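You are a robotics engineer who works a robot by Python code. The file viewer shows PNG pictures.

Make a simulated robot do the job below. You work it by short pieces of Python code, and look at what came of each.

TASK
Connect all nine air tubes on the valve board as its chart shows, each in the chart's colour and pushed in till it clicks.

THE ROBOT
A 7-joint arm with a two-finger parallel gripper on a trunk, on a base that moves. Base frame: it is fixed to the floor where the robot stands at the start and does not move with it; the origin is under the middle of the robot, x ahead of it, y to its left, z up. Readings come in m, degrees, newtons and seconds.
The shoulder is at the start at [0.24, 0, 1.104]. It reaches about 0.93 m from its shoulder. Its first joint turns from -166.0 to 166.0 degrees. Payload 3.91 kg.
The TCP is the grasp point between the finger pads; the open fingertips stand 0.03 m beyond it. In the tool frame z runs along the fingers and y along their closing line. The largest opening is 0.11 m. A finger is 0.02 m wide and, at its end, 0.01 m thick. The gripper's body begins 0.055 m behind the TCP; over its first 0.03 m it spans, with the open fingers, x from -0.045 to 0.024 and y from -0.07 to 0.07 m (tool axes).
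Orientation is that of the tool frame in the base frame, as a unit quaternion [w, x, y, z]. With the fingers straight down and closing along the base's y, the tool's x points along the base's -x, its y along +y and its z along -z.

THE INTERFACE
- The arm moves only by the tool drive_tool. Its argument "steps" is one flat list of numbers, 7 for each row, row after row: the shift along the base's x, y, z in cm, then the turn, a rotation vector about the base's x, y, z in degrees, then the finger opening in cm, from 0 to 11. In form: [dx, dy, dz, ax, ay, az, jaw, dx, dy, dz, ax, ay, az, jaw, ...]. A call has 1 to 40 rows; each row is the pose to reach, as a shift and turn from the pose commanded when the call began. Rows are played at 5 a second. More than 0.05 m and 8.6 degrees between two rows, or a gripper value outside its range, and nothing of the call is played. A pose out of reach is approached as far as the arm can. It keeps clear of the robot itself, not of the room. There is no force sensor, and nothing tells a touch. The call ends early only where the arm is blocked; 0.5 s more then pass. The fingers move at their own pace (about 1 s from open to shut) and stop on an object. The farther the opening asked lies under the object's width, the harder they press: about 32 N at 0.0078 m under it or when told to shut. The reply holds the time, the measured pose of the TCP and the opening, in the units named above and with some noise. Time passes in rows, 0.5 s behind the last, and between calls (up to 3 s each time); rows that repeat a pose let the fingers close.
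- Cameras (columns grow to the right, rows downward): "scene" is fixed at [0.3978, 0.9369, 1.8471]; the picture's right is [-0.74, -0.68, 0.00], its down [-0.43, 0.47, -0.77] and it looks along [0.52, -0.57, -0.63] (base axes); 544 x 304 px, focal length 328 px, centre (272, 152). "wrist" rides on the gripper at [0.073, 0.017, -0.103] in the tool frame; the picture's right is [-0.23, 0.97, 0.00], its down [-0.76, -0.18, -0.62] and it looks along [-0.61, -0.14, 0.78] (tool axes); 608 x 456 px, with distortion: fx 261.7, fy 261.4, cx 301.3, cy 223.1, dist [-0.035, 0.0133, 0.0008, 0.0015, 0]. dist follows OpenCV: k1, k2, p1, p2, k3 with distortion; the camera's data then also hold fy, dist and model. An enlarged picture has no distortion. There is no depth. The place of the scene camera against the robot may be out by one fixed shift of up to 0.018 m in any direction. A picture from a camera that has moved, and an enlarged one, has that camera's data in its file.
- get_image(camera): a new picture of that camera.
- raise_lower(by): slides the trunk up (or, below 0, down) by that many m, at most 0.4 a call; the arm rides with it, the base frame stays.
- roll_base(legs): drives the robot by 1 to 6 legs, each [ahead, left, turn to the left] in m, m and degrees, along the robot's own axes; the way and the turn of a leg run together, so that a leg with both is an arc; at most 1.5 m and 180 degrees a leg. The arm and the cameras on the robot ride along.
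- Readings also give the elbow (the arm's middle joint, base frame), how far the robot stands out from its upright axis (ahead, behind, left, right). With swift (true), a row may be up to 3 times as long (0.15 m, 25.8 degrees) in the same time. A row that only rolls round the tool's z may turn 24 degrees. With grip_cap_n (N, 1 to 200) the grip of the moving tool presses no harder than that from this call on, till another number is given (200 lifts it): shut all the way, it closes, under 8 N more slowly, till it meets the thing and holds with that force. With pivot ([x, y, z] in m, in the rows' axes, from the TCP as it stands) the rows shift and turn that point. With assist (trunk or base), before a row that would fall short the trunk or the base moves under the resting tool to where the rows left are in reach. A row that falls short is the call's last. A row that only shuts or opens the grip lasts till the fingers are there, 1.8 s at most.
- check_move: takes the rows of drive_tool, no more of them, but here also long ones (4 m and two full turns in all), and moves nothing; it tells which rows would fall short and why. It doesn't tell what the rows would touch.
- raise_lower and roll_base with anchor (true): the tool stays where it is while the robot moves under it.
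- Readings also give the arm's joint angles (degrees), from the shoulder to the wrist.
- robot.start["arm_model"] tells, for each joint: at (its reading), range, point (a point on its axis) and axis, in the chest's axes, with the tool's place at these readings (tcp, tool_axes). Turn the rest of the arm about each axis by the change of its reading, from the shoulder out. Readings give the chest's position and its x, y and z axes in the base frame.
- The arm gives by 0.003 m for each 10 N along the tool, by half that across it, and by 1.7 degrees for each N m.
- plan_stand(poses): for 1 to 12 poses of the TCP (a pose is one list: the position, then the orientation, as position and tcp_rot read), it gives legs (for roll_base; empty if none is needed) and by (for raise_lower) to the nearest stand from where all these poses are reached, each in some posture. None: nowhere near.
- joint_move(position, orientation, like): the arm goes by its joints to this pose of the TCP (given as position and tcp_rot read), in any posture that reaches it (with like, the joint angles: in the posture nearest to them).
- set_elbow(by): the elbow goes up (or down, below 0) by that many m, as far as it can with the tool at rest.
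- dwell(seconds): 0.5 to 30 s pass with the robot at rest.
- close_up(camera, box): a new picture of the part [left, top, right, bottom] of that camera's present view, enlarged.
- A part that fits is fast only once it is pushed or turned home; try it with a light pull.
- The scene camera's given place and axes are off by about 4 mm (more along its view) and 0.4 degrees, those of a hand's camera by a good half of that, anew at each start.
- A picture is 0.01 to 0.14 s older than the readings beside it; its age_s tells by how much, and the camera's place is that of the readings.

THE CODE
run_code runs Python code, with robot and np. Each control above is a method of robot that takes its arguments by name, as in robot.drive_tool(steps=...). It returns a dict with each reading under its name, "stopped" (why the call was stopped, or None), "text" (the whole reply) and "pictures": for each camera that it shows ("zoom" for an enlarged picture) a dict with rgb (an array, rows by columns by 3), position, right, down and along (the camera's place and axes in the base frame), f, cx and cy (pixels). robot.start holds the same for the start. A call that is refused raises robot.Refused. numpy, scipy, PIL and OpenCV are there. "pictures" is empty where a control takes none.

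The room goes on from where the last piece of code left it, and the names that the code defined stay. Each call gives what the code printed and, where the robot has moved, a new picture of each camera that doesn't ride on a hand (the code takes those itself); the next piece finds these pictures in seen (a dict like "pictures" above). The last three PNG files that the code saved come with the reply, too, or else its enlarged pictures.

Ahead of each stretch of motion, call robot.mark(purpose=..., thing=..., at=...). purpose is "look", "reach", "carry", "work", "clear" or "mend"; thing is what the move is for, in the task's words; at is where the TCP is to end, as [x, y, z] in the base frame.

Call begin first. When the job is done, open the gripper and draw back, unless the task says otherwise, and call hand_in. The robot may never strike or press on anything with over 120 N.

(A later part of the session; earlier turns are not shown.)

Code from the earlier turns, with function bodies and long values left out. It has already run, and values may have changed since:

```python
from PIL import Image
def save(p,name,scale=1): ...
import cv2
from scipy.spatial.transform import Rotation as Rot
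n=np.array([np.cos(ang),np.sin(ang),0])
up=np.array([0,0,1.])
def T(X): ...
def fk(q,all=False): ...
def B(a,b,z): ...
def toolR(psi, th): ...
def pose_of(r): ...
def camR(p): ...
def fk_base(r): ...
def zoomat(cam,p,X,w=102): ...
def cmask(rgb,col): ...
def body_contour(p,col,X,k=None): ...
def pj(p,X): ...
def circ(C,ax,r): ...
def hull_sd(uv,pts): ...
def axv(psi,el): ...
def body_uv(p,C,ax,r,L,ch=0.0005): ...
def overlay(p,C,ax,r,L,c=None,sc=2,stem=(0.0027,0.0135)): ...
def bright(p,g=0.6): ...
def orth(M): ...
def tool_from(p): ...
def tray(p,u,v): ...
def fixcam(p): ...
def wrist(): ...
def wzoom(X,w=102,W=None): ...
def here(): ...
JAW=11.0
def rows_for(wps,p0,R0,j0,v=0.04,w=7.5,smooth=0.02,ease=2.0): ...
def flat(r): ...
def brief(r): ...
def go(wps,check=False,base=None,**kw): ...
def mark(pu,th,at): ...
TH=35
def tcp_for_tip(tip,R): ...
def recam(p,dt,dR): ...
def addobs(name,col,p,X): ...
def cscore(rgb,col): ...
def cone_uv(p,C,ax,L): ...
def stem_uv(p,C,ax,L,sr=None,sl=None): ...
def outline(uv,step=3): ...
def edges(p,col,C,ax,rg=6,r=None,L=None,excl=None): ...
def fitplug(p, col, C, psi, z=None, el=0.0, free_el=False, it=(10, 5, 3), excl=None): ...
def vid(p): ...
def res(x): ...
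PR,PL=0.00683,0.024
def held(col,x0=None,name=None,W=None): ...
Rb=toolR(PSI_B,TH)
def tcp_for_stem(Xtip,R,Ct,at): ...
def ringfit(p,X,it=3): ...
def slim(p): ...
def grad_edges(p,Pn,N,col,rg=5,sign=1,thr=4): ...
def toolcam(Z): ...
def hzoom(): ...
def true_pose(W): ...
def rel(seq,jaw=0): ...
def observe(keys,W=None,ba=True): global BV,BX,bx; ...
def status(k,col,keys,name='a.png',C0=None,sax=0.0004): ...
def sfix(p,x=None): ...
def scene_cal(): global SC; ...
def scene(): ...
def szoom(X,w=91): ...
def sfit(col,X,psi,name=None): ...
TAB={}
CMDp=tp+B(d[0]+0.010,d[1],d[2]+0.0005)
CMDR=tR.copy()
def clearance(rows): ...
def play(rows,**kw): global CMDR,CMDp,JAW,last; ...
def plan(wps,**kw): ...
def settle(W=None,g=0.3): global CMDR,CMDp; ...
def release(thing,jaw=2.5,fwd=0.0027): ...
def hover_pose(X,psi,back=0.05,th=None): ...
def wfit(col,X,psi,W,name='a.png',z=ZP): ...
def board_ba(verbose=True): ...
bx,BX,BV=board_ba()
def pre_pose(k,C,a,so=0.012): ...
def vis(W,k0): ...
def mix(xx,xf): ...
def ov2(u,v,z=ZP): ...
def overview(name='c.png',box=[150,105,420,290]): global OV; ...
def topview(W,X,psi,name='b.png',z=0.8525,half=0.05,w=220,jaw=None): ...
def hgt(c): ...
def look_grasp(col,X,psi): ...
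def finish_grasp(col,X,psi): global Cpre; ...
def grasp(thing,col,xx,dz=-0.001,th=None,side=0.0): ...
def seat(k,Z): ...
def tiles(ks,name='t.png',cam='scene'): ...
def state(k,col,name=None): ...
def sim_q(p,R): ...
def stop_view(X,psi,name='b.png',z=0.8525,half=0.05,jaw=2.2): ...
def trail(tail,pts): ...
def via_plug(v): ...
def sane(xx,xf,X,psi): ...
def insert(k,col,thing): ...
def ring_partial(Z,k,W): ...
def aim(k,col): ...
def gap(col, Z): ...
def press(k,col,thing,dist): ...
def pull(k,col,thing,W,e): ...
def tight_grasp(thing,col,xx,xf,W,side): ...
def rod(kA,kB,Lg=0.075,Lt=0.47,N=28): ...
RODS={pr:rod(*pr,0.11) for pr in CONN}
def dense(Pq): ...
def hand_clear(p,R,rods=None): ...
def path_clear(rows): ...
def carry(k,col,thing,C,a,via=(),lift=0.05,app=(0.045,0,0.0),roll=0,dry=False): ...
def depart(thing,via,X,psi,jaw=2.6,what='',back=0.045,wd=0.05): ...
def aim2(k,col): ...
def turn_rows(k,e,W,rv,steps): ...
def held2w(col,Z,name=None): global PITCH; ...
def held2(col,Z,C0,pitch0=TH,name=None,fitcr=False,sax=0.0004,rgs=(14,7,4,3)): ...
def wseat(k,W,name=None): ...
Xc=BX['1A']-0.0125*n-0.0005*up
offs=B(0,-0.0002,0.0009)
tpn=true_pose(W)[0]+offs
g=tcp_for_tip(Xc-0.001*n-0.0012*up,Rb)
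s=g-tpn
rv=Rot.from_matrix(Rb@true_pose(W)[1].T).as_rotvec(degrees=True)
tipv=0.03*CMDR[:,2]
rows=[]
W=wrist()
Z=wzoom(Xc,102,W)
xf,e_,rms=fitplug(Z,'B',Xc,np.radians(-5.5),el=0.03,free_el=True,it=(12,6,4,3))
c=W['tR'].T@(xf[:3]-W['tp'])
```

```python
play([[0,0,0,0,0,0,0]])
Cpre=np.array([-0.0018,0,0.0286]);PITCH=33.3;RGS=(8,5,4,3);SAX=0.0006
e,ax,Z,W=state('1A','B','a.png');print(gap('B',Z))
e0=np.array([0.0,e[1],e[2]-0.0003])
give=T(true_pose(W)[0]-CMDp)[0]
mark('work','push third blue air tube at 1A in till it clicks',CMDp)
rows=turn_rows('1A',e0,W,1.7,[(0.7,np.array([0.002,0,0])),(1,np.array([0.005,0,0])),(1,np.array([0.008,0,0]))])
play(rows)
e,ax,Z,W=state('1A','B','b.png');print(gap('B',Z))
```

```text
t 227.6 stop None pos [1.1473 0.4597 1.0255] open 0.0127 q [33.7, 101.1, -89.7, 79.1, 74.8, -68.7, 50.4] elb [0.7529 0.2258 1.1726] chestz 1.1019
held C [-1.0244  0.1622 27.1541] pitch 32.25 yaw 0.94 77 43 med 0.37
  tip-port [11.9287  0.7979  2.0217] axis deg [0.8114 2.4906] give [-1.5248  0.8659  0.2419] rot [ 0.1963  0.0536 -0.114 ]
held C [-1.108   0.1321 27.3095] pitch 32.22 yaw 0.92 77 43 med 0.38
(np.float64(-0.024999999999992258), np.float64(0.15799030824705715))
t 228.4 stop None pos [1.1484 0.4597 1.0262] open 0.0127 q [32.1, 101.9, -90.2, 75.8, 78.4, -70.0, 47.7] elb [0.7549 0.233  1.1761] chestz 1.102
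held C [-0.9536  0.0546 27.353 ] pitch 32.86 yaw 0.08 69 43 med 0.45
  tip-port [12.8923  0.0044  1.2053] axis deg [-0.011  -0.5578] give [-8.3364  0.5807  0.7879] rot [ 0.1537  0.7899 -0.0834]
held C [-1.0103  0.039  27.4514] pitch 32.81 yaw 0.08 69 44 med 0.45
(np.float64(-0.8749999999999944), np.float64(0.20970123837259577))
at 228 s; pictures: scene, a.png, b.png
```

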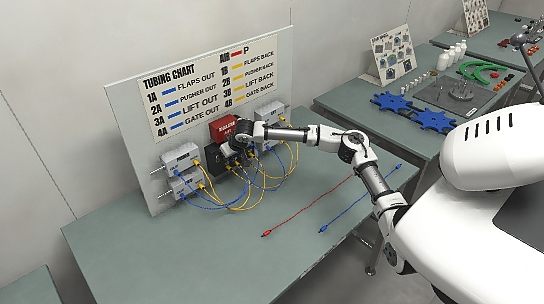

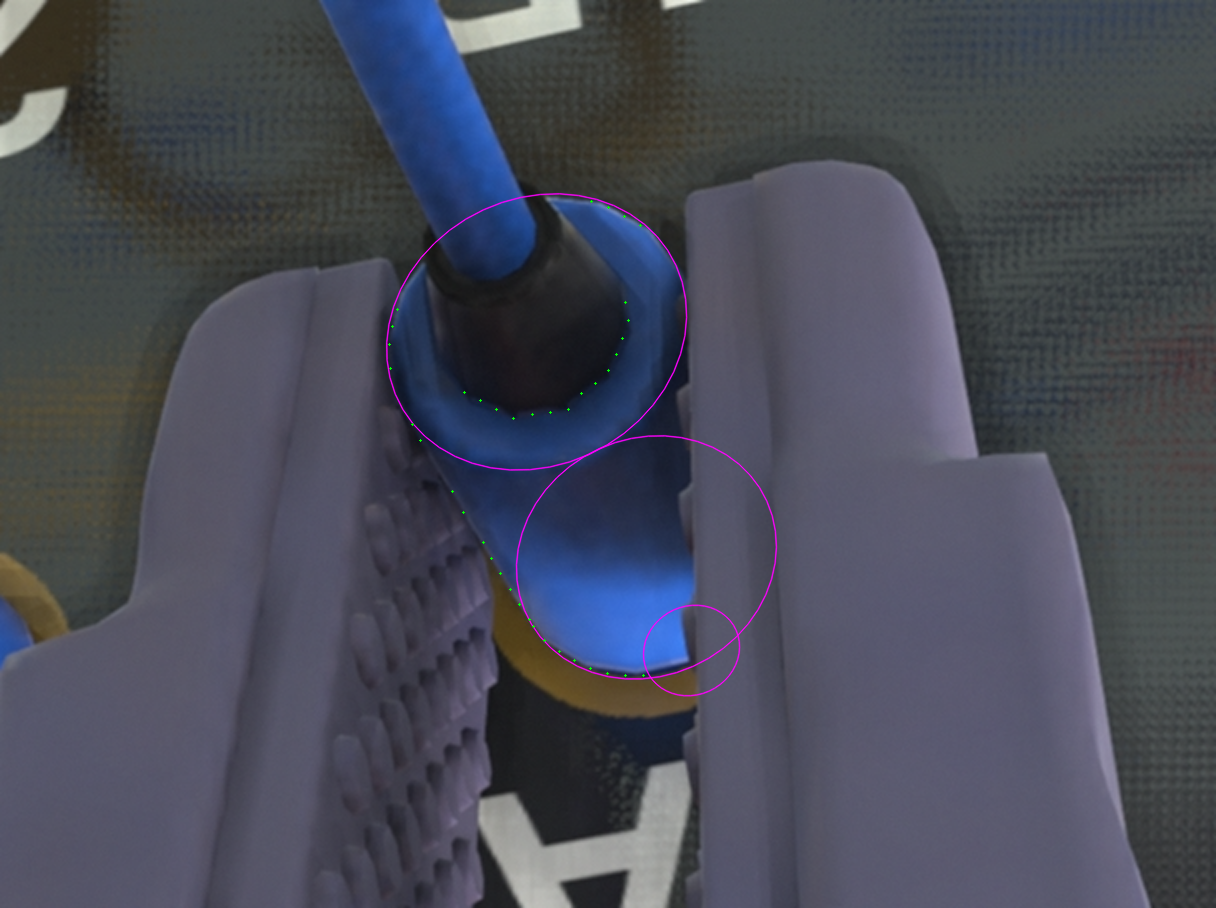

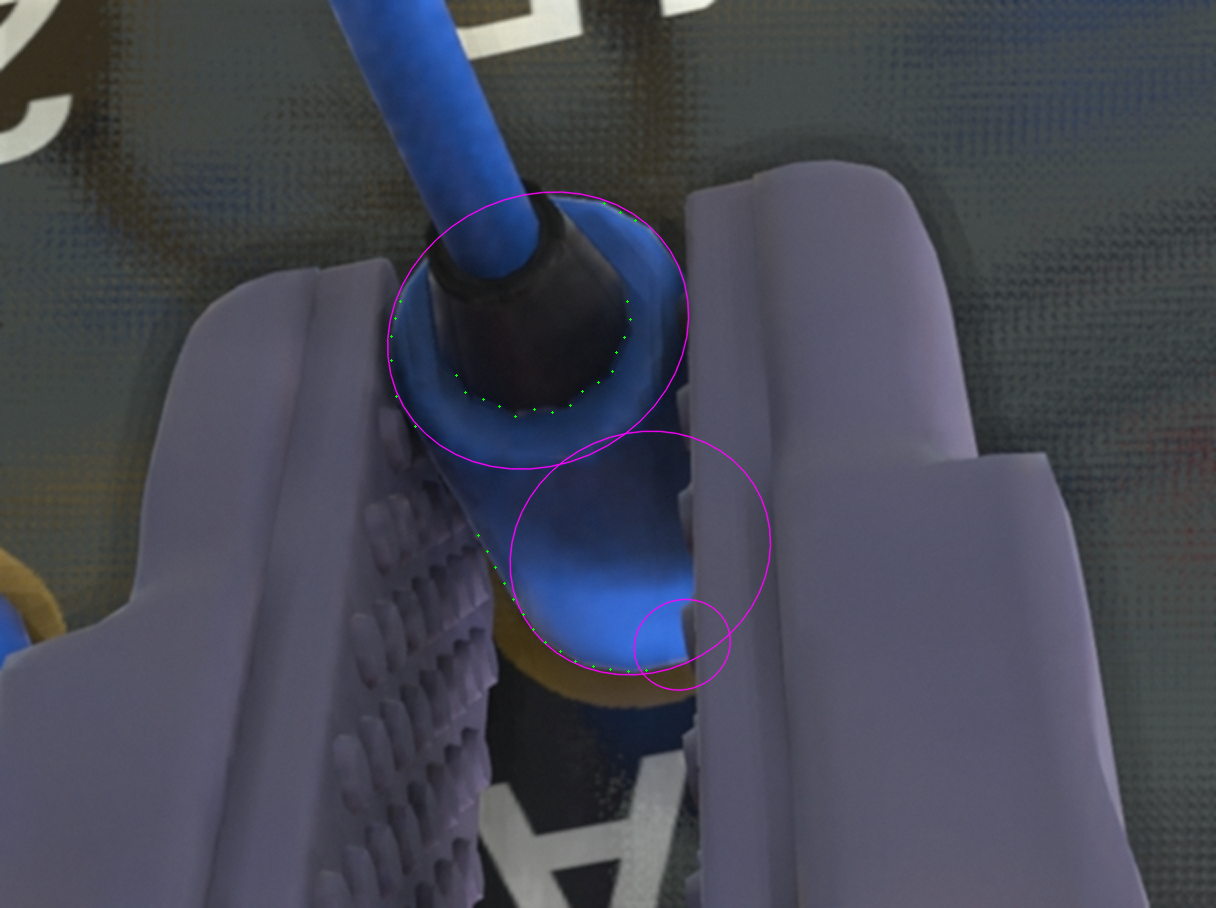

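```python
mark('work','light pull on third blue air tube at 1A',CMDp-0.008*n)
play(rel([(-0.006,0,0),(-0.0113,0,0)]))
e,ax,Z,W=state('1A','B','a.png');print(gap('B',Z))
```

```text
t 229.1 stop None pos [1.1482 0.4591 1.0255] open 0.0127 q [33.3, 101.9, -90.0, 78.0, 76.9, -69.2, 49.2] elb [0.7541 0.2297 1.1744] chestz 1.1004
held C [-0.9535  0.0692 27.2808] pitch 32.75 yaw 0.05 65 43 med 0.44
  tip-port [13.7139 -0.1326  0.958 ] axis deg [0.0204 0.7195] give [ 3.3555  0.3523 -0.4203] rot [ 0.2265 -0.3747 -0.0249]
held C [-1.0184  0.0445 27.3994] pitch 32.72 yaw 0.05 64 43 med 0.47
(np.float64(-0.37499999999999317), np.float64(0.14563975247163843))
at 229 s; pictures: scene, a.png
```

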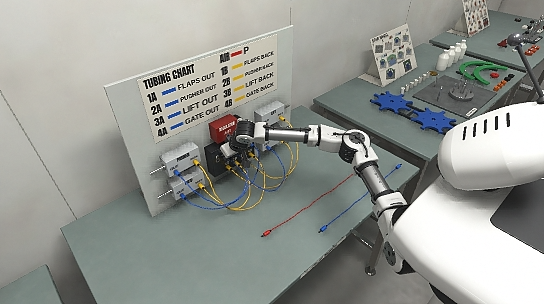

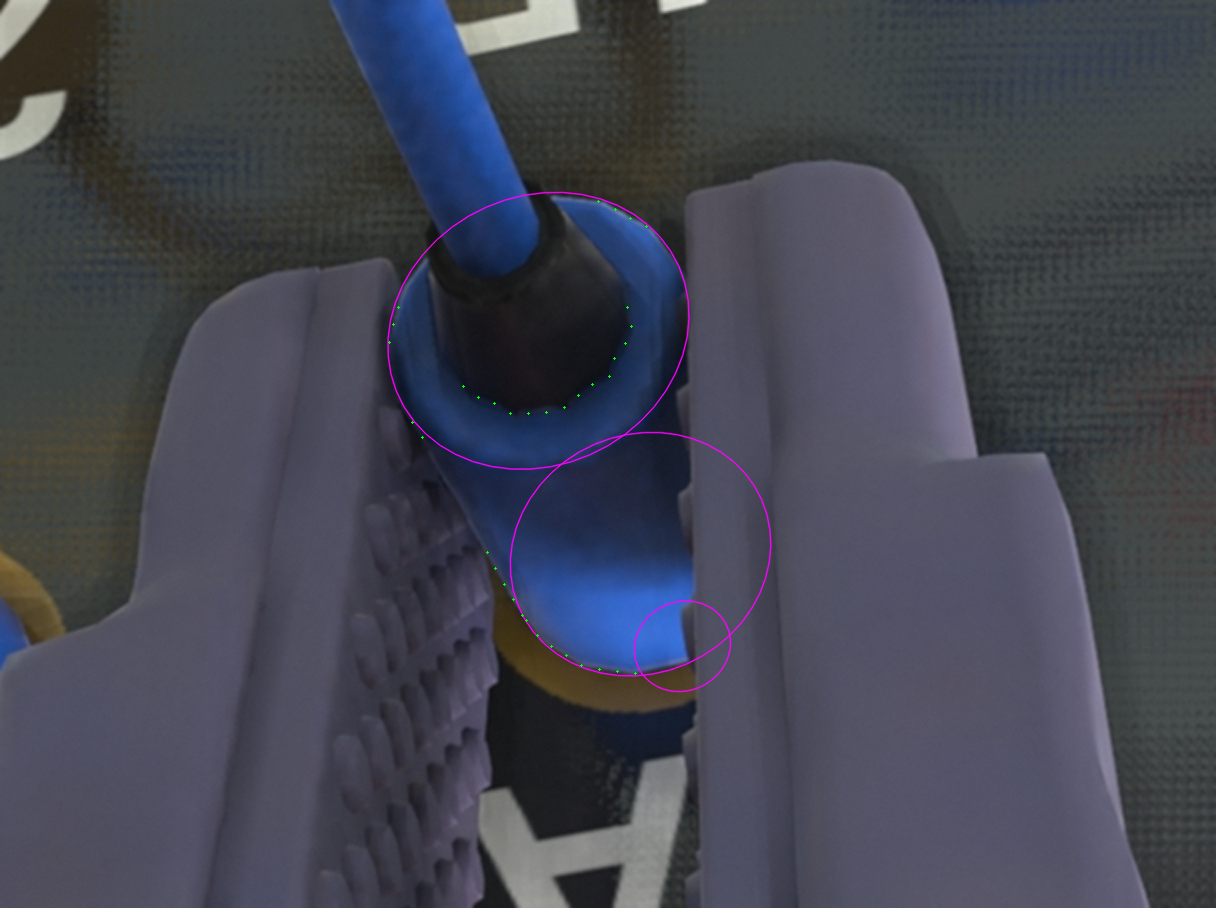

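```python
RGS=None;SAX=0.0004
RODS[('FO','1A')]=None;del RODS[('FO','1A')]
X15,psi15=sfit('B',TAB['B4R'],-95)
W=depart('third blue air tube in 1A',[(0.95,0.30,1.08,-40)],X15,psi15,jaw=2.6,what='fourth blue air tube, right plug',back=0.04)
RODS[('FO','1A')]=rod('FO','1A',0.11)
xx,xf=wfit('B',X15,psi15,W)
assert sane(xx,xf,X15,psi15)
tiles(['1A','2A','4A','FO','PO','GO','PB','LB'],'t.png')
PITCH=35
C,a,_=grasp('fourth blue air tube, right plug','B',mix(xx,xf))
W=carry('LO','B','fourth blue air tube',C,a,via=[via_plug((0.85,-0.02,1.02,-68)),via_plug((1.02,0.18,1.10,-28))],lift=0.05,app=(0.04,0.0,0.012))
PITCH=32;e,ax,Z,W=state('LO','B','a.png');overview();Image.open('t.png').save('t2.png')
```

```text
scene plug [ 0.7478 -0.1586  0.8573] -95.50614506876971 22 0.41
23 every row is in reach ('face mm', [10, 21, 37, 58, 83, 108, 134, 160, 185, 203, 214, 225, 237, 249, 261, 274, 287, 300, 313, 328, 342, 352, 356], 'body', 31, 'table', 34)
tube clearance {('2A', 'PO'): (14, 0, 0)}
t 229.9 stop None pos [1.1469 0.4575 1.0265] open 0.0248 q [33.0, 101.9, -90.1, 77.6, 77.1, -69.5, 48.8] elb [0.7555 0.2311 1.1748] chestz 1.101
23 every row is in reach ('face mm', [7, 18, 34, 56, 81, 107, 133, 159, 184, 202, 214, 225, 237, 249, 261, 274, 286, 300, 313, 327, 342, 352, 356], 'body', 28, 'table', 34)
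t 234.9 stop None pos [ 0.7488 -0.1182  0.9137] open 0.0259 q [103.7, 96.0, -97.8, 104.0, 58.7, -82.0, 94.7] elb [0.3903 0.0345 1.1374] chestz 1.1035
err [-1.3457 -1.1889 -0.9105] [ 0.149  -0.1573  0.354 ]
plug [ 0.7465 -0.1597  0.8573] -95.67 132 0.58 | free [ 0.7463 -0.1606  0.8567] [-95.5653   0.4981] 0.5
1A (np.float64(0.26), 31, 12, 0.73)
2A (np.float64(0.02), 28, 13, 0.98)
4A (np.float64(0.17), 29, 12, 0.37)
FO (np.float64(0.01), 28, 10, 0.55)
PO (np.float64(1.09), 33, 14, 0.5)
GO (np.float64(0.84), 33, 13, 0.17)
PB (np.float64(0.77), 32, 14, 0.56)
LB (np.float64(-0.57), 27, 11, 0.88)
5 every row is in reach ('face mm', [357, 357, 357, 357, 357], 'body', 356, 'table', 0)
t 236.3 stop None pos [ 0.7454 -0.1426  0.8812] open 0.0259 q [102.8, 92.7, -100.3, 99.2, 55.5, -79.1, 93.1] elb [0.3938 0.0348 1.1125] chestz 1.1035
err [ 0.8157 -0.098   0.2725] [ 0.0329 -0.0828  0.0092]
in tool [-0.3425  0.7988 29.019 ] [-0.3598 -0.8516 29.3475] [-95.5467   0.3622] 0.56 h mm 0.87
t 237.0 stop None pos [ 0.7453 -0.1426  0.8811] open 0.0123 q [102.8, 92.7, -100.3, 99.2, 55.5, -79.1, 93.1] elb [0.3938 0.0348 1.1125] chestz 1.1035
held C [-0.2703  0.0136 28.8867] pitch 34.94 yaw -0.25 93 43 med 0.51
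21 every row is in reach ('face mm', [357, 357, 353, 340, 323, 306, 290, 274, 256, 237, 219, 201, 179, 156, 133, 110, 87, 66, 46, 33, 28], 'body', 52, 'table', 7)
tube clearance {}
t 241.6 stop None pos [1.1231 0.2471 1.0799] open 0.0124 q [54.9, 100.3, -80.9, 79.0, 83.3, -69.2, 27.4] elb [0.6743 0.1261 1.1746] chestz 1.1054
err [-0.5249  1.2755  0.9779] [ 0.1855 -0.0349 -0.0598]
held C [-0.3043 -0.0454 29.0714] pitch 34.80 yaw -0.57 56 38 med 0.55
  tip-port [-11.2888   1.0733   1.818 ] axis deg [-0.635   0.1706] give [-0.2759  0.8548  0.865 ] rot [ 0.1309 -0.0283 -0.0473]
at 242 s; pictures: scene, a.png, c.png, t2.png
```

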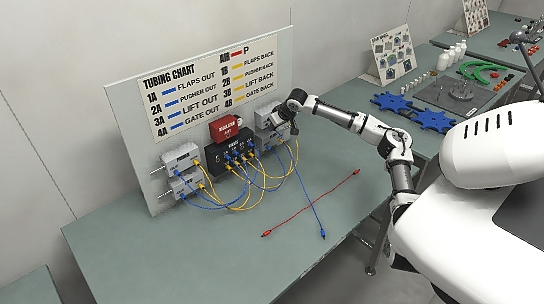

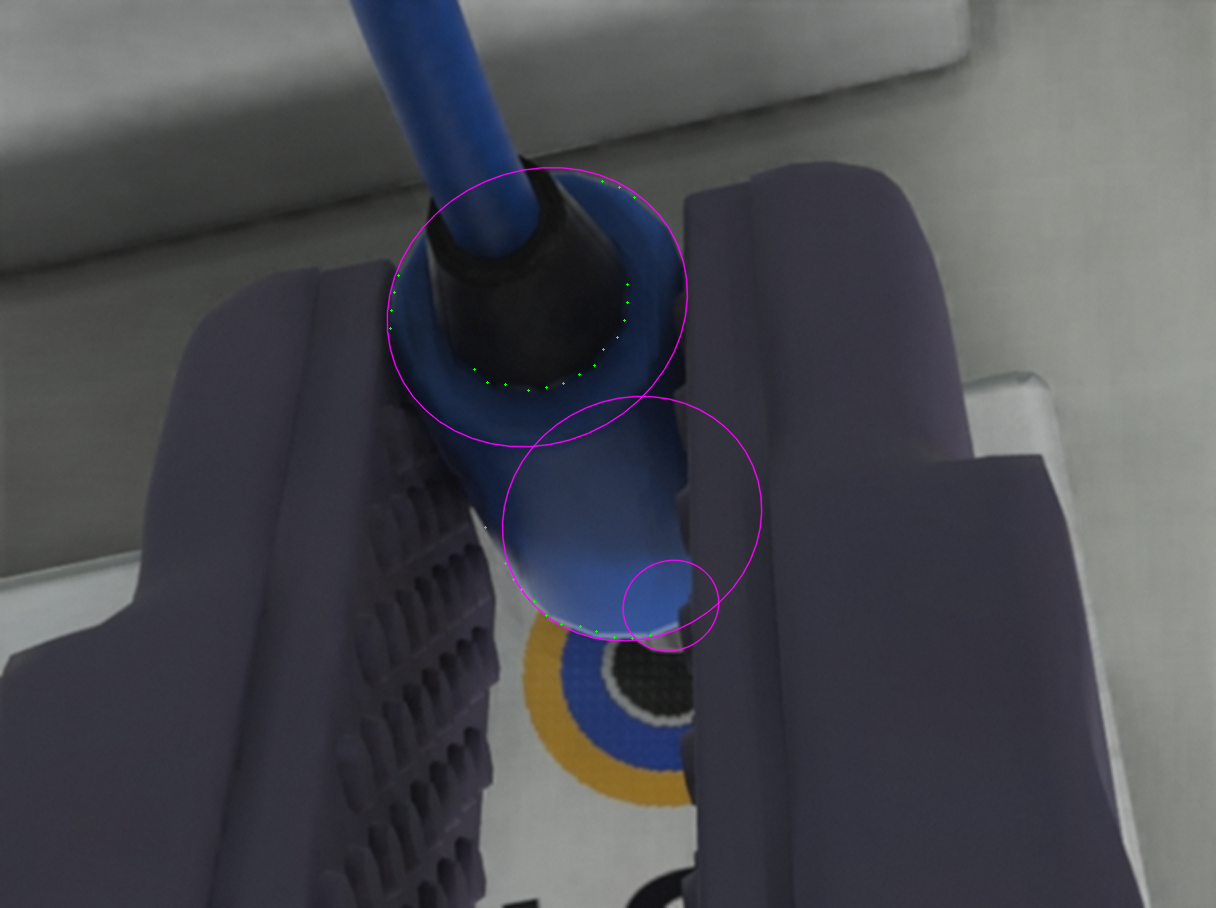

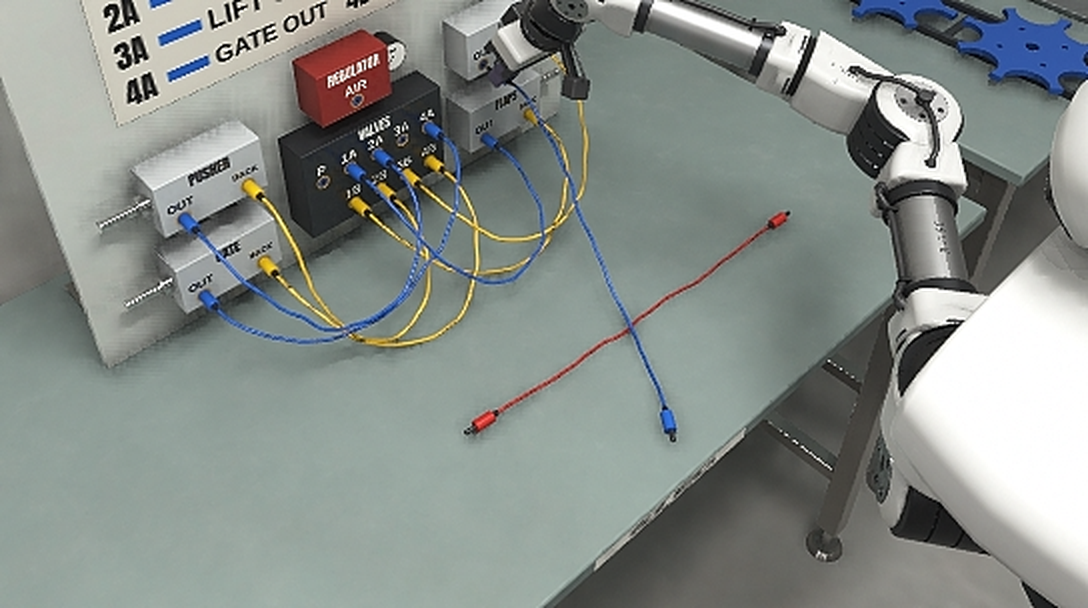

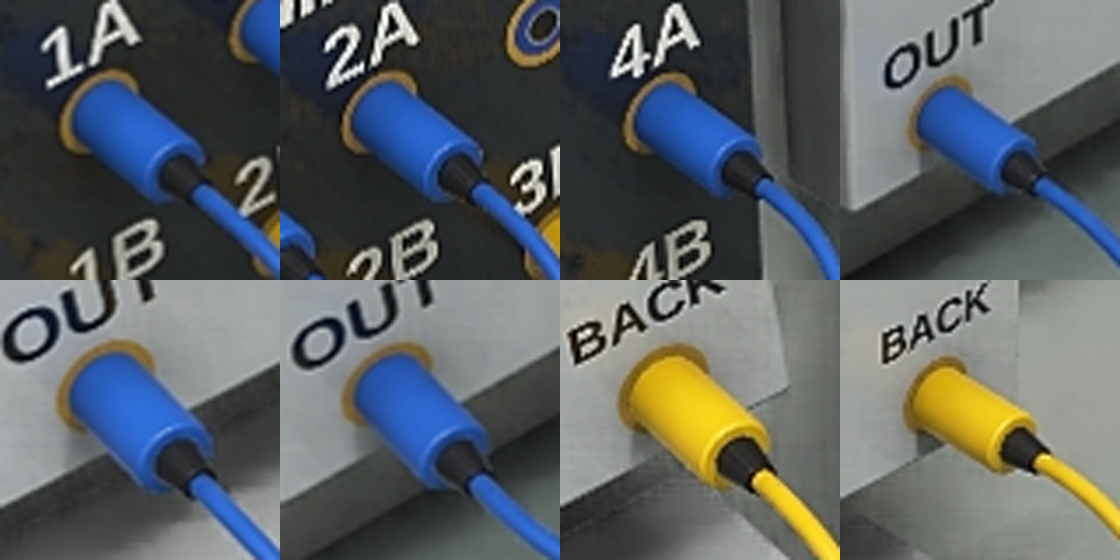

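```python
insert('LO','B','fourth blue air tube at LIFT OUT')
overview()
X16,psi16=sfit('B',ov2(664,412),150)
stop_view(X16,psi16)
print(sim_q(*hover_pose(X16,psi16,0.0)))
hov,Rg=hover_pose(X16,psi16,0.04)
try: rows=plan([(CMDp-0.05*CMDR[:,2]-0.005*n,CMDR,2.5,0.025),(B(0.97,0.30,1.12),toolR(45,TH),2.6),(B(0.86,0.33,1.03),toolR(105,TH),2.6),(hov,Rg,2.6),(hov+0.04*Rg[:,2],Rg,2.6)])
except Exception as ex: print(ex)
```

```text
held C [-0.3158 -0.0552 29.1082] pitch 34.83 yaw -0.59 59 40 med 0.49
  tip-port [-11.1205   1.0299   1.9411] axis deg [-0.657   0.1396] give [-0.1334  0.8302  1.0348] rot [ 0.1321 -0.0294 -0.0485]
ring (array([-0.726 , -0.1209]), 59, np.float64(0.012948951548647641))
  correction [11.1205 -1.7559 -1.362 ]
t 242.5 stop None pos [1.1309 0.2447 1.078 ] open 0.0124 q [53.7, 100.0, -81.0, 76.8, 83.1, -69.1, 26.2] elb [0.6764 0.1271 1.1738] chestz 1.1055
held C [-0.3135 -0.0645 29.079 ] pitch 34.93 yaw -0.51 58 39 med 0.51
  tip-port [-2.5963 -0.1168  0.4314] axis deg [-0.5904  0.1368] give [0.2375 1.4258 0.8679] rot [ 0.1262 -0.1176 -0.0623]
ring (array([0.5828, 0.0121]), 47, np.float64(0.019440358307918834))
  correction [2.5963 0.6996 0.2807]
t 243.8 stop None pos [1.1379 0.2441 1.0787] open 0.0122 q [52.4, 99.8, -80.9, 74.6, 83.2, -69.3, 25.1] elb [0.6845 0.1358 1.1745] chestz 1.1055
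held C [-0.3471 -0.0386 29.1782] pitch 34.37 yaw -0.49 55 39 med 0.54
  tip-port [ 4.2661 -0.3603  0.1835] axis deg [-0.4654  0.4918] give [-1.0052  0.3371  0.3017] rot [0.1983 0.0811 0.0405]
t 244.7 stop None pos [1.1477 0.2452 1.0794] open 0.0124 q [49.8, 99.6, -80.9, 70.2, 83.8, -70.3, 22.8] elb [0.6953 0.1436 1.1675] chestz 1.1055
held C [-0.33   -0.0169 29.0631] pitch 33.90 yaw -0.45 65 42 med 0.50
  tip-port [13.3565 -0.5616  1.3602] axis deg [-0.4519 -0.0044] give [-6.9439  0.0944  1.8658] rot [0.2109 1.0455 0.0196]
held C [-0.3272 -0.0172 29.0637] pitch 33.91 yaw -0.46 65 42 med 0.50
  gap (np.float64(-0.8499999999999944), np.float64(0.15203695068962716))
t 245.4 stop None pos [1.1478 0.2445 1.0784] open 0.0119 q [51.3, 100.1, -81.7, 72.9, 83.3, -68.2, 24.7] elb [0.6872 0.1389 1.1744] chestz 1.1061
held C [-0.3571 -0.0159 29.0135] pitch 34.27 yaw -0.28 62 42 med 0.50
  tip-port [13.5532 -0.5471  1.1185] axis deg [-0.4068  1.1345] give [2.4535 0.1646 0.6251] rot [ 0.1402 -0.4561 -0.1072]
held C [-0.3578 -0.0191 29.0191] pitch 34.28 yaw -0.29 62 42 med 0.49
  gap (np.float64(-0.5749999999999937), np.float64(0.10606601717798239))
OK LO
scene plug [0.7447 0.3588 0.8573] 153.95779222426924 36 0.49
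[(50, [58, 118, -120, 116, 140, -72, -131]), (60, [63, 111, -113, 116, 133, -78, -125]), (70, [66, 103, -107, 116, 127, -85, -119]), (80, [68, 95, -102, 116, 121, -92, -115]), (90, [69, 86, -96, 116, 116, -99, -110]), (100, [70, 78, -91, 116, 112, -107, -107]), (110, [69, 69, -86, 116, 108, -115, -104])]
27 every row is in reach ('face mm', [10, 21, 37, 54, 72, 90, 109, 128, 143, 154, 163, 171, 180, 190, 201, 207, 206, 203, 201, 195, 192, 190, 191, 196, 207, 219, 224], 'body', 34, 'table', 1)
at 245 s; pictures: scene, a.png, c.png, b.png
```

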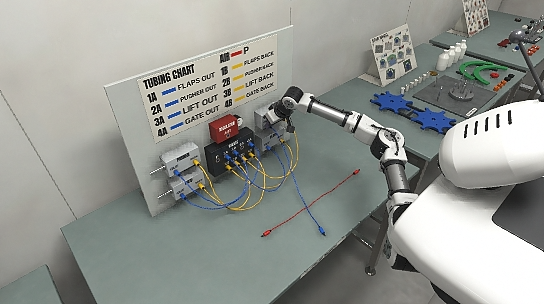

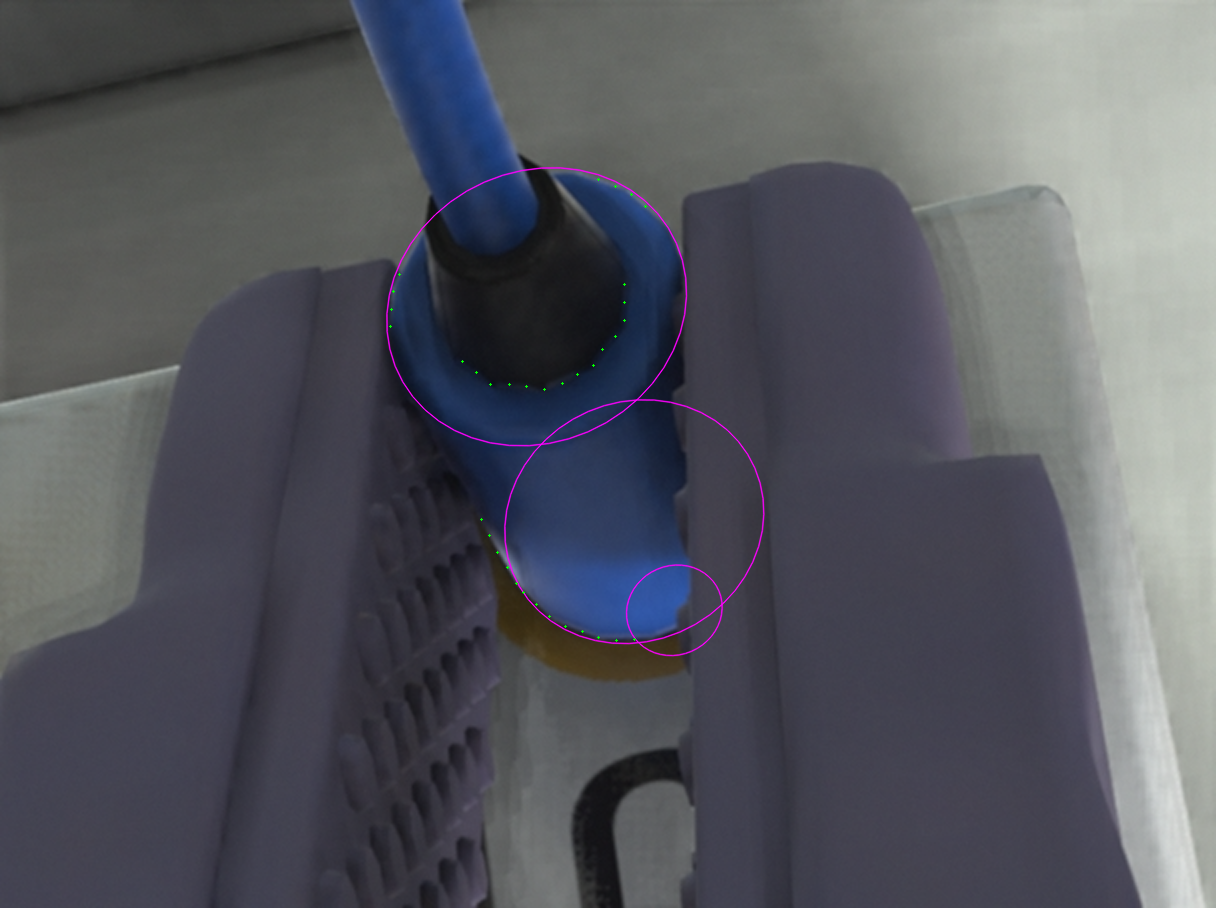

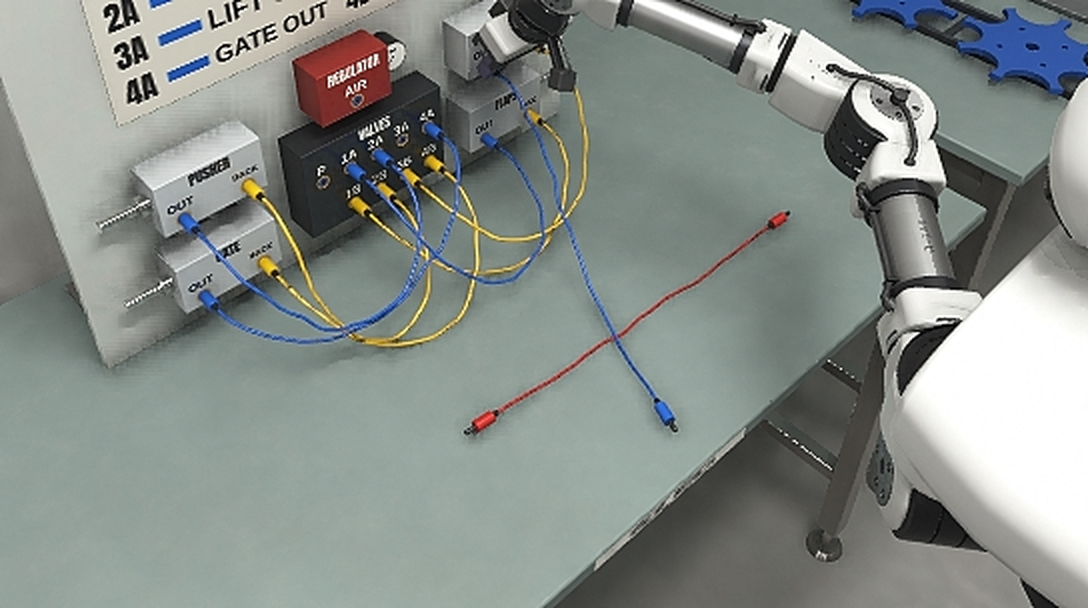

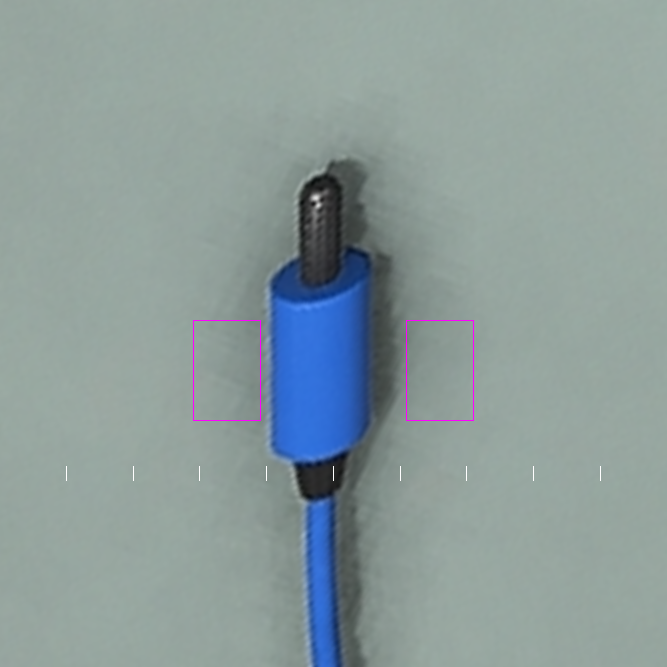

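```python
print(X16, psi16, T(X16))
overview()
```

```text
[0.7756 0.2857 0.8573] 153.95779222426924 [0.7447 0.3588 0.8573]
at 245 s; pictures: c.png
```

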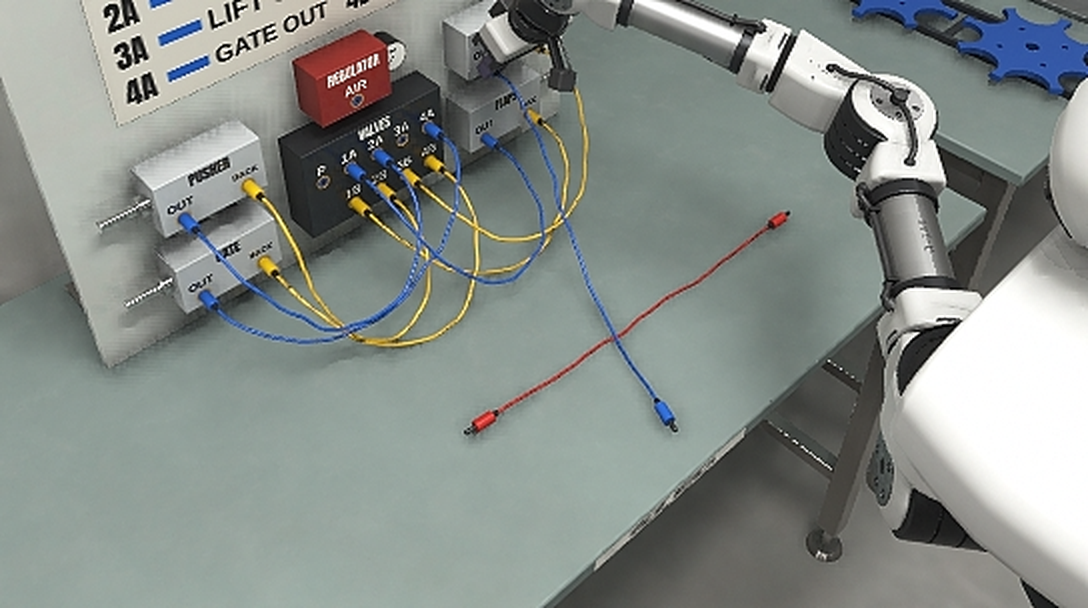

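```python
W=depart('fourth blue air tube in LIFT OUT',[(0.97,0.30,1.12,45),(0.86,0.33,1.03,105)],X16,psi16,jaw=2.6,what='free plug of the fourth blue air tube',back=0.04)
xx,xf=wfit('B',X16,psi16,W)
print(xx,xf,sane(xx,xf,X16,psi16))
save(W,'b.png',1)
```

```text
26 every row is in reach ('face mm', [10, 21, 37, 54, 72, 90, 109, 128, 143, 154, 163, 171, 180, 190, 201, 207, 206, 203, 201, 196, 192, 190, 191, 196, 201, 203], 'body', 34, 'table', 34)
tube clearance {}
t 246.2 stop None pos [1.1468 0.2438 1.0777] open 0.0251 q [51.0, 100.0, -81.8, 72.4, 83.4, -68.5, 24.4] elb [0.6922 0.1422 1.175 ] chestz 1.1055
26 every row is in reach ('face mm', [7, 19, 35, 52, 70, 88, 108, 127, 142, 154, 163, 171, 180, 190, 201, 207, 206, 203, 201, 196, 192, 190, 191, 196, 201, 203], 'body', 31, 'table', 34)
t 251.9 stop None pos [0.7822 0.3445 0.9146] open 0.0251 q [67.2, 89.5, -93.3, 111.9, 120.7, -101.4, -112.2] elb [0.6132 0.0731 1.1035] chestz 1.1069
err [-1.4591 -1.7218  0.5872] [ 0.1306  0.2666 -0.019 ]
plug [0.7418 0.3572 0.8573] 154.0 132 0.85 | free [0.7432 0.3565 0.8581] [154.0434   0.8143] 0.32
[0.7727 0.2844 0.8573 2.6879 0.    ] [0.7739 0.2837 0.8581 2.6886 0.0142] True
at 252 s; pictures: scene, a.png, b.png
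```

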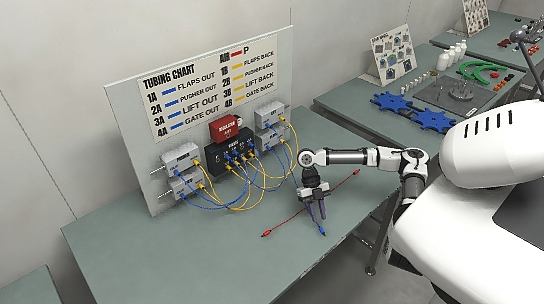

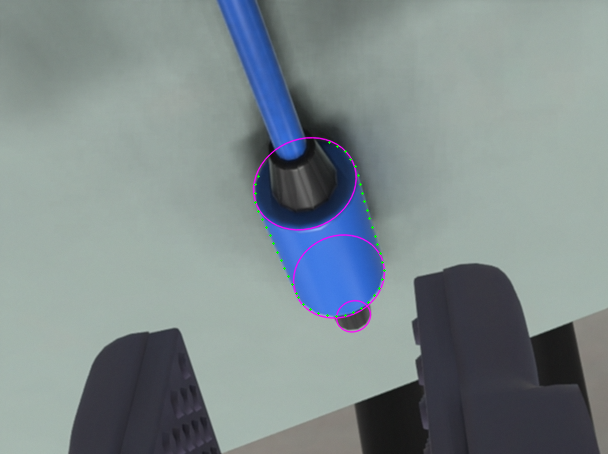

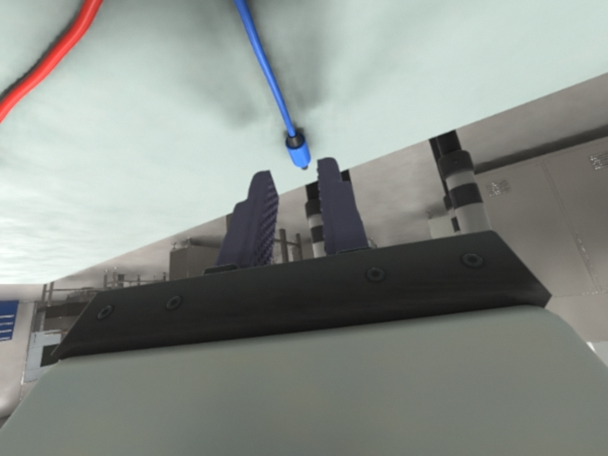

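```python
PITCH=35
thing='fourth blue air tube'
C,a,_=grasp('free plug of the fourth blue air tube','B',mix(xx,xf),side=0)
via3A=[via_plug((0.84,0.40,1.0,100)), via_plug((0.97,0.41,1.04,40))]
print(via3A)
carry('3A','B',thing,C,a,via=via3A,lift=0.05,app=(0.045,0,0.012),dry=True)
```

```text
5 every row is in reach ('face mm', [205, 210, 219, 224, 226], 'body', 204, 'table', 0)
t 253.2 stop None pos [0.7583 0.3524 0.8798] open 0.0251 q [69.1, 87.2, -97.2, 116.3, 117.0, -97.9, -111.0] elb [0.6034 0.0677 1.0824] chestz 1.1067
err [-1.2103  1.5932  0.0144] [ 0.1933  0.195  -0.1578]
in tool [ 1.4265 -0.2632 27.1254] [ 0.9496  1.1482 28.2155] [153.7991  -0.0539] 0.55 h mm 1.23
t 254.0 stop None pos [0.7583 0.3523 0.8798] open 0.0128 q [69.1, 87.2, -97.2, 116.3, 117.0, -97.9, -111.0] elb [0.6034 0.0677 1.0824] chestz 1.1067
held C [ 1.1915  0.051  27.7024] pitch 34.65 yaw 0.32 94 40 med 0.47
[(np.float64(0.8445984490622163), np.float64(0.38341852836067764), np.float64(1.0245745613286696), 100), (np.float64(0.9579392488593238), np.float64(0.39772689047445087), np.float64(1.0645745613286697), 40)]
28 every row is in reach ('face mm', [226, 224, 220, 214, 211, 210, 213, 218, 224, 227, 231, 231, 223, 212, 201, 192, 184, 176, 167, 152, 134, 116, 98, 81, 64, 45, 31, 26], 'body', 50, 'table', 7)
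tube clearance {('4A', 'GO'): (11, 0, 25), ('2A', 'PO'): (15, 0, 26)}
at 254 s; pictures: scene, g.png
```

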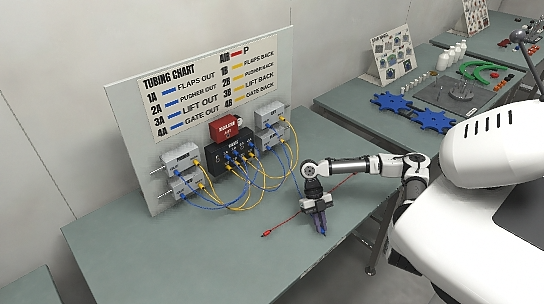

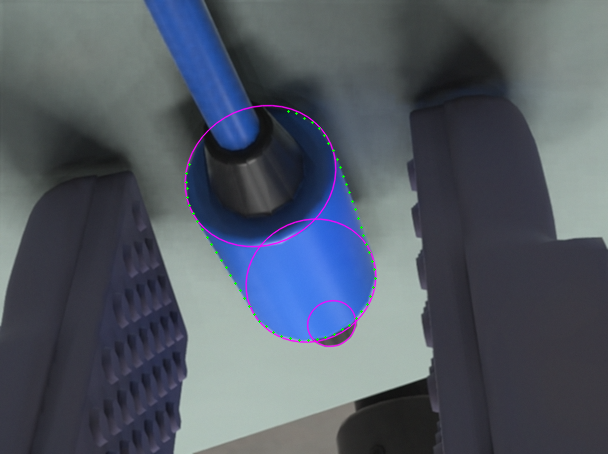

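```python
W=carry('3A','B',thing,C,a,via=via3A,lift=0.05,app=(0.045,0,0.012))
e,ax,Z,W=state('3A','B','a.png')
overview()
```

```text
28 every row is in reach ('face mm', [226, 224, 220, 214, 211, 210, 213, 218, 224, 227, 231, 231, 223, 212, 201, 192, 184, 176, 167, 152, 134, 116, 98, 81, 64, 45, 31, 26], 'body', 50, 'table', 7)
tube clearance {('4A', 'GO'): (11, 0, 25), ('2A', 'PO'): (15, 0, 26)}
t 260.0 stop None pos [1.1267 0.3809 1.0278] open 0.0129 q [44.8, 106.6, -94.2, 86.0, 82.1, -61.6, 47.1] elb [0.7098 0.1724 1.205 ] chestz 1.1027
err [ 0.6587  0.8463 -0.4665] [-0.2097 -0.058   0.0796]
held C [ 1.3978  0.0491 27.7389] pitch 35.30 yaw 0.23 83 43 med 0.45
  tip-port [-10.5005   0.9085  -0.0643] axis deg [ 0.3098 -0.5737] give [ 0.4248  0.7185 -0.2407] rot [-0.1415 -0.0547  0.0564]
at 260 s; pictures: scene, b.png, a.png, c.png
```

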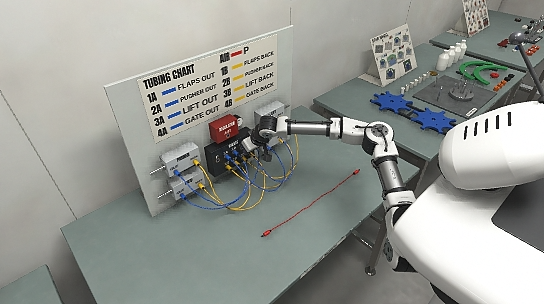

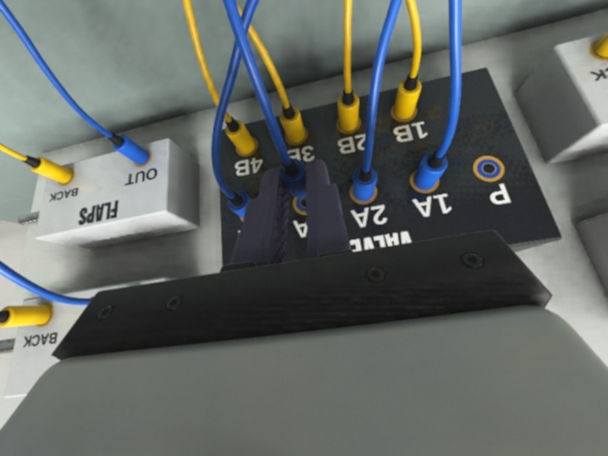

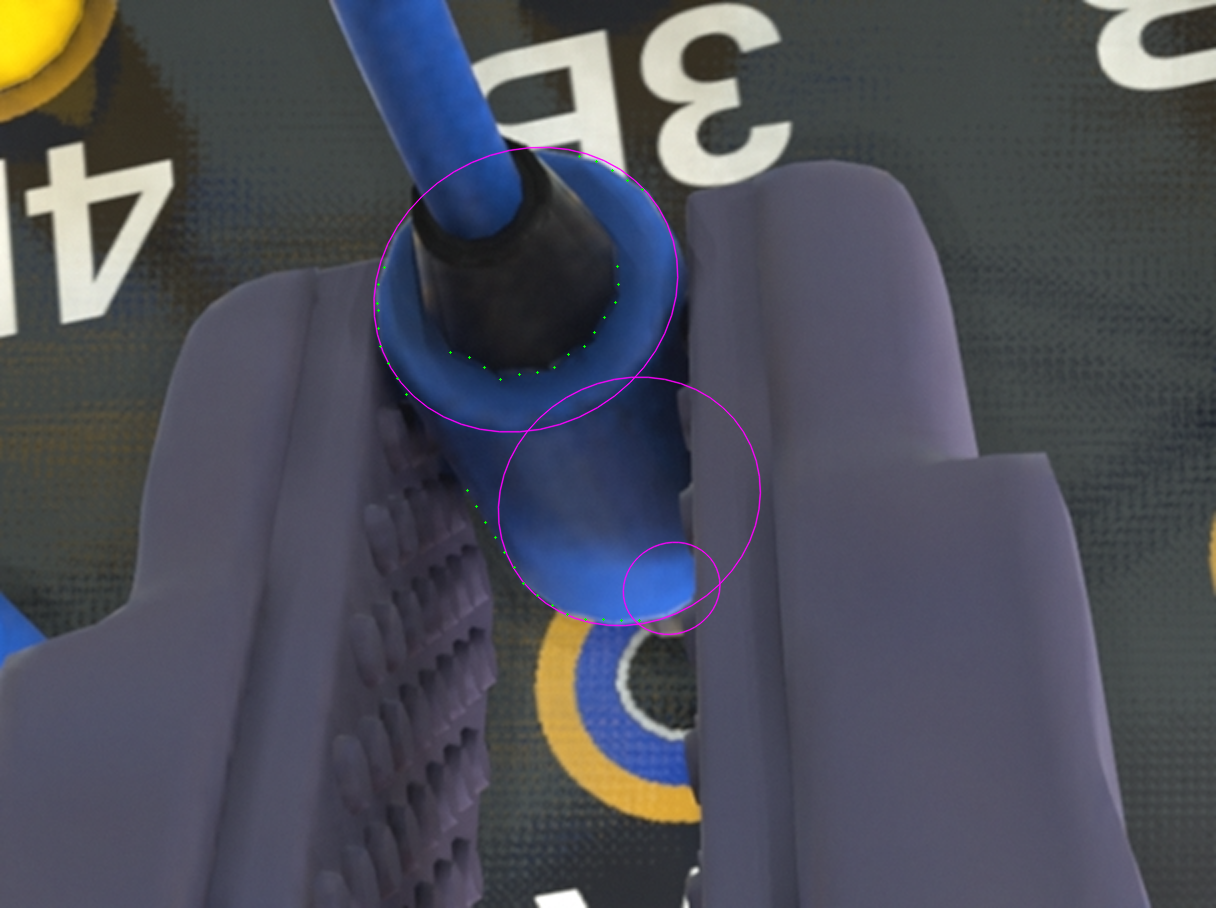

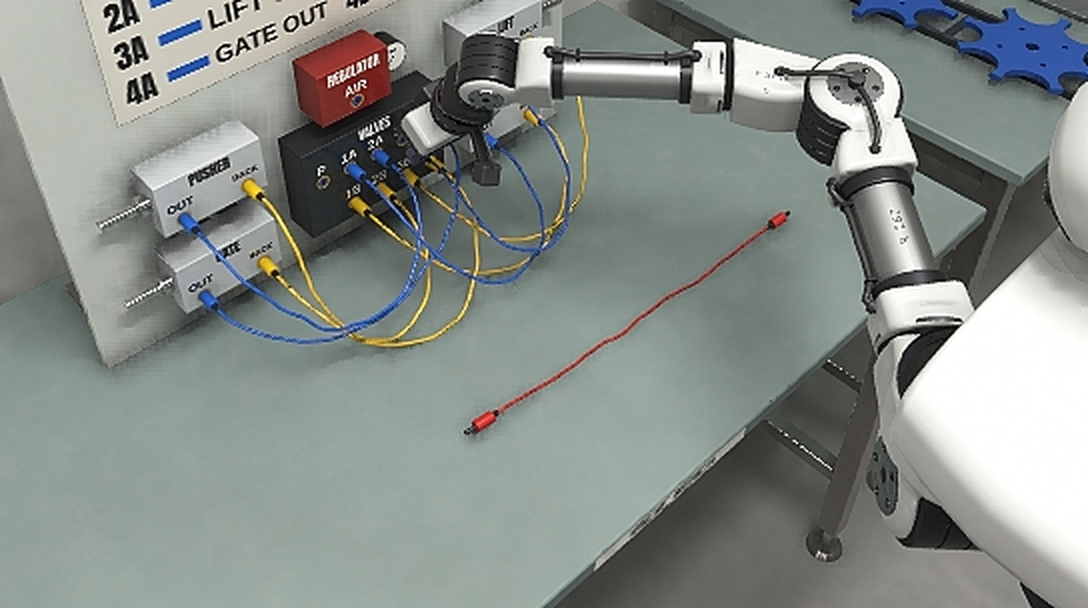

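```python
insert('3A','B',thing)
overview()
for k in ('RL','RR'): print(k,TAB[k])
```

```text
held C [ 1.3913  0.0545 27.7567] pitch 35.28 yaw 0.20 82 43 med 0.46
  tip-port [-10.499    0.9807   0.0239] axis deg [ 0.2785 -0.5468] give [ 0.4038  0.8087 -0.1785] rot [-0.1409 -0.0548  0.0569]
ring (array([-0.0358,  0.1148]), 60, np.float64(0.020951175260906004))
  correction [10.499  -1.0166  0.7909]
t 260.8 stop None pos [1.1332 0.378  1.0279] open 0.0129 q [43.9, 106.1, -94.1, 83.9, 82.3, -61.8, 45.7] elb [0.7156 0.1815 1.2028] chestz 1.1027
held C [ 1.4245  0.0872 27.6466] pitch 35.13 yaw 0.23 83 43 med 0.50
  tip-port [-2.4791  0.0318  1.6969] axis deg [ 0.3474 -0.3858] give [1.0214 0.7771 0.6173] rot [-0.124  -0.0689  0.0953]
ring (array([0.7347, 0.7837]), 45, np.float64(0.017466397538802927))
  correction [ 2.4791  0.7028 -0.2131]
t 261.7 stop None pos [1.1395 0.3803 1.0278] open 0.0128 q [42.7, 105.6, -94.2, 81.9, 82.4, -62.0, 44.8] elb [0.7195 0.1817 1.1985] chestz 1.1027
held C [ 1.5012  0.085  27.4821] pitch 35.08 yaw 0.02 83 43 med 0.51
  tip-port [4.6469 0.2927 0.6008] axis deg [ 0.0326 -0.348 ] give [ 0.3161  0.525  -0.4128] rot [-0.132  -0.0571 -0.0123]
t 262.7 stop None pos [1.1503 0.3797 1.0288] open 0.0128 q [40.6, 104.8, -94.0, 77.9, 83.4, -63.1, 42.0] elb [0.7306 0.1926 1.1928] chestz 1.1037
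held C [ 1.5583  0.0811 27.3396] pitch 34.77 yaw -0.25 83 43 med 0.43
  tip-port [13.3724 -0.3547  1.1488] axis deg [-0.2488 -1.063 ] give [-5.9001  0.0413  0.6327] rot [-0.2206  0.9756 -0.0163]
held C [ 1.5507  0.0781 27.3574] pitch 34.75 yaw -0.25 83 44 med 0.39
  gap (np.float64(-0.9249999999999946), np.float64(0.12808688457449532))
t 263.3 stop None pos [1.1481 0.3799 1.0281] open 0.0128 q [41.6, 105.7, -94.8, 79.8, 82.9, -61.3, 43.7] elb [0.7262 0.1886 1.1986] chestz 1.1042
held C [ 1.4725  0.0774 27.424 ] pitch 34.53 yaw -0.24 84 43 med 0.46
  tip-port [13.229  -0.3351  1.5989] axis deg [-0.2555  0.4022] give [2.0936 0.0093 0.146 ] rot [-0.0512 -0.2533 -0.0425]
held C [ 1.4675  0.0766 27.4365] pitch 34.52 yaw -0.25 85 43 med 0.44
  gap (np.float64(-0.37499999999999317), np.float64(0.1408678458698084))
OK 3A
RL [0.9145 0.4296 0.8573]
RR [ 0.8501 -0.0725  0.8573]
at 263 s; pictures: scene, a.png, c.png
```

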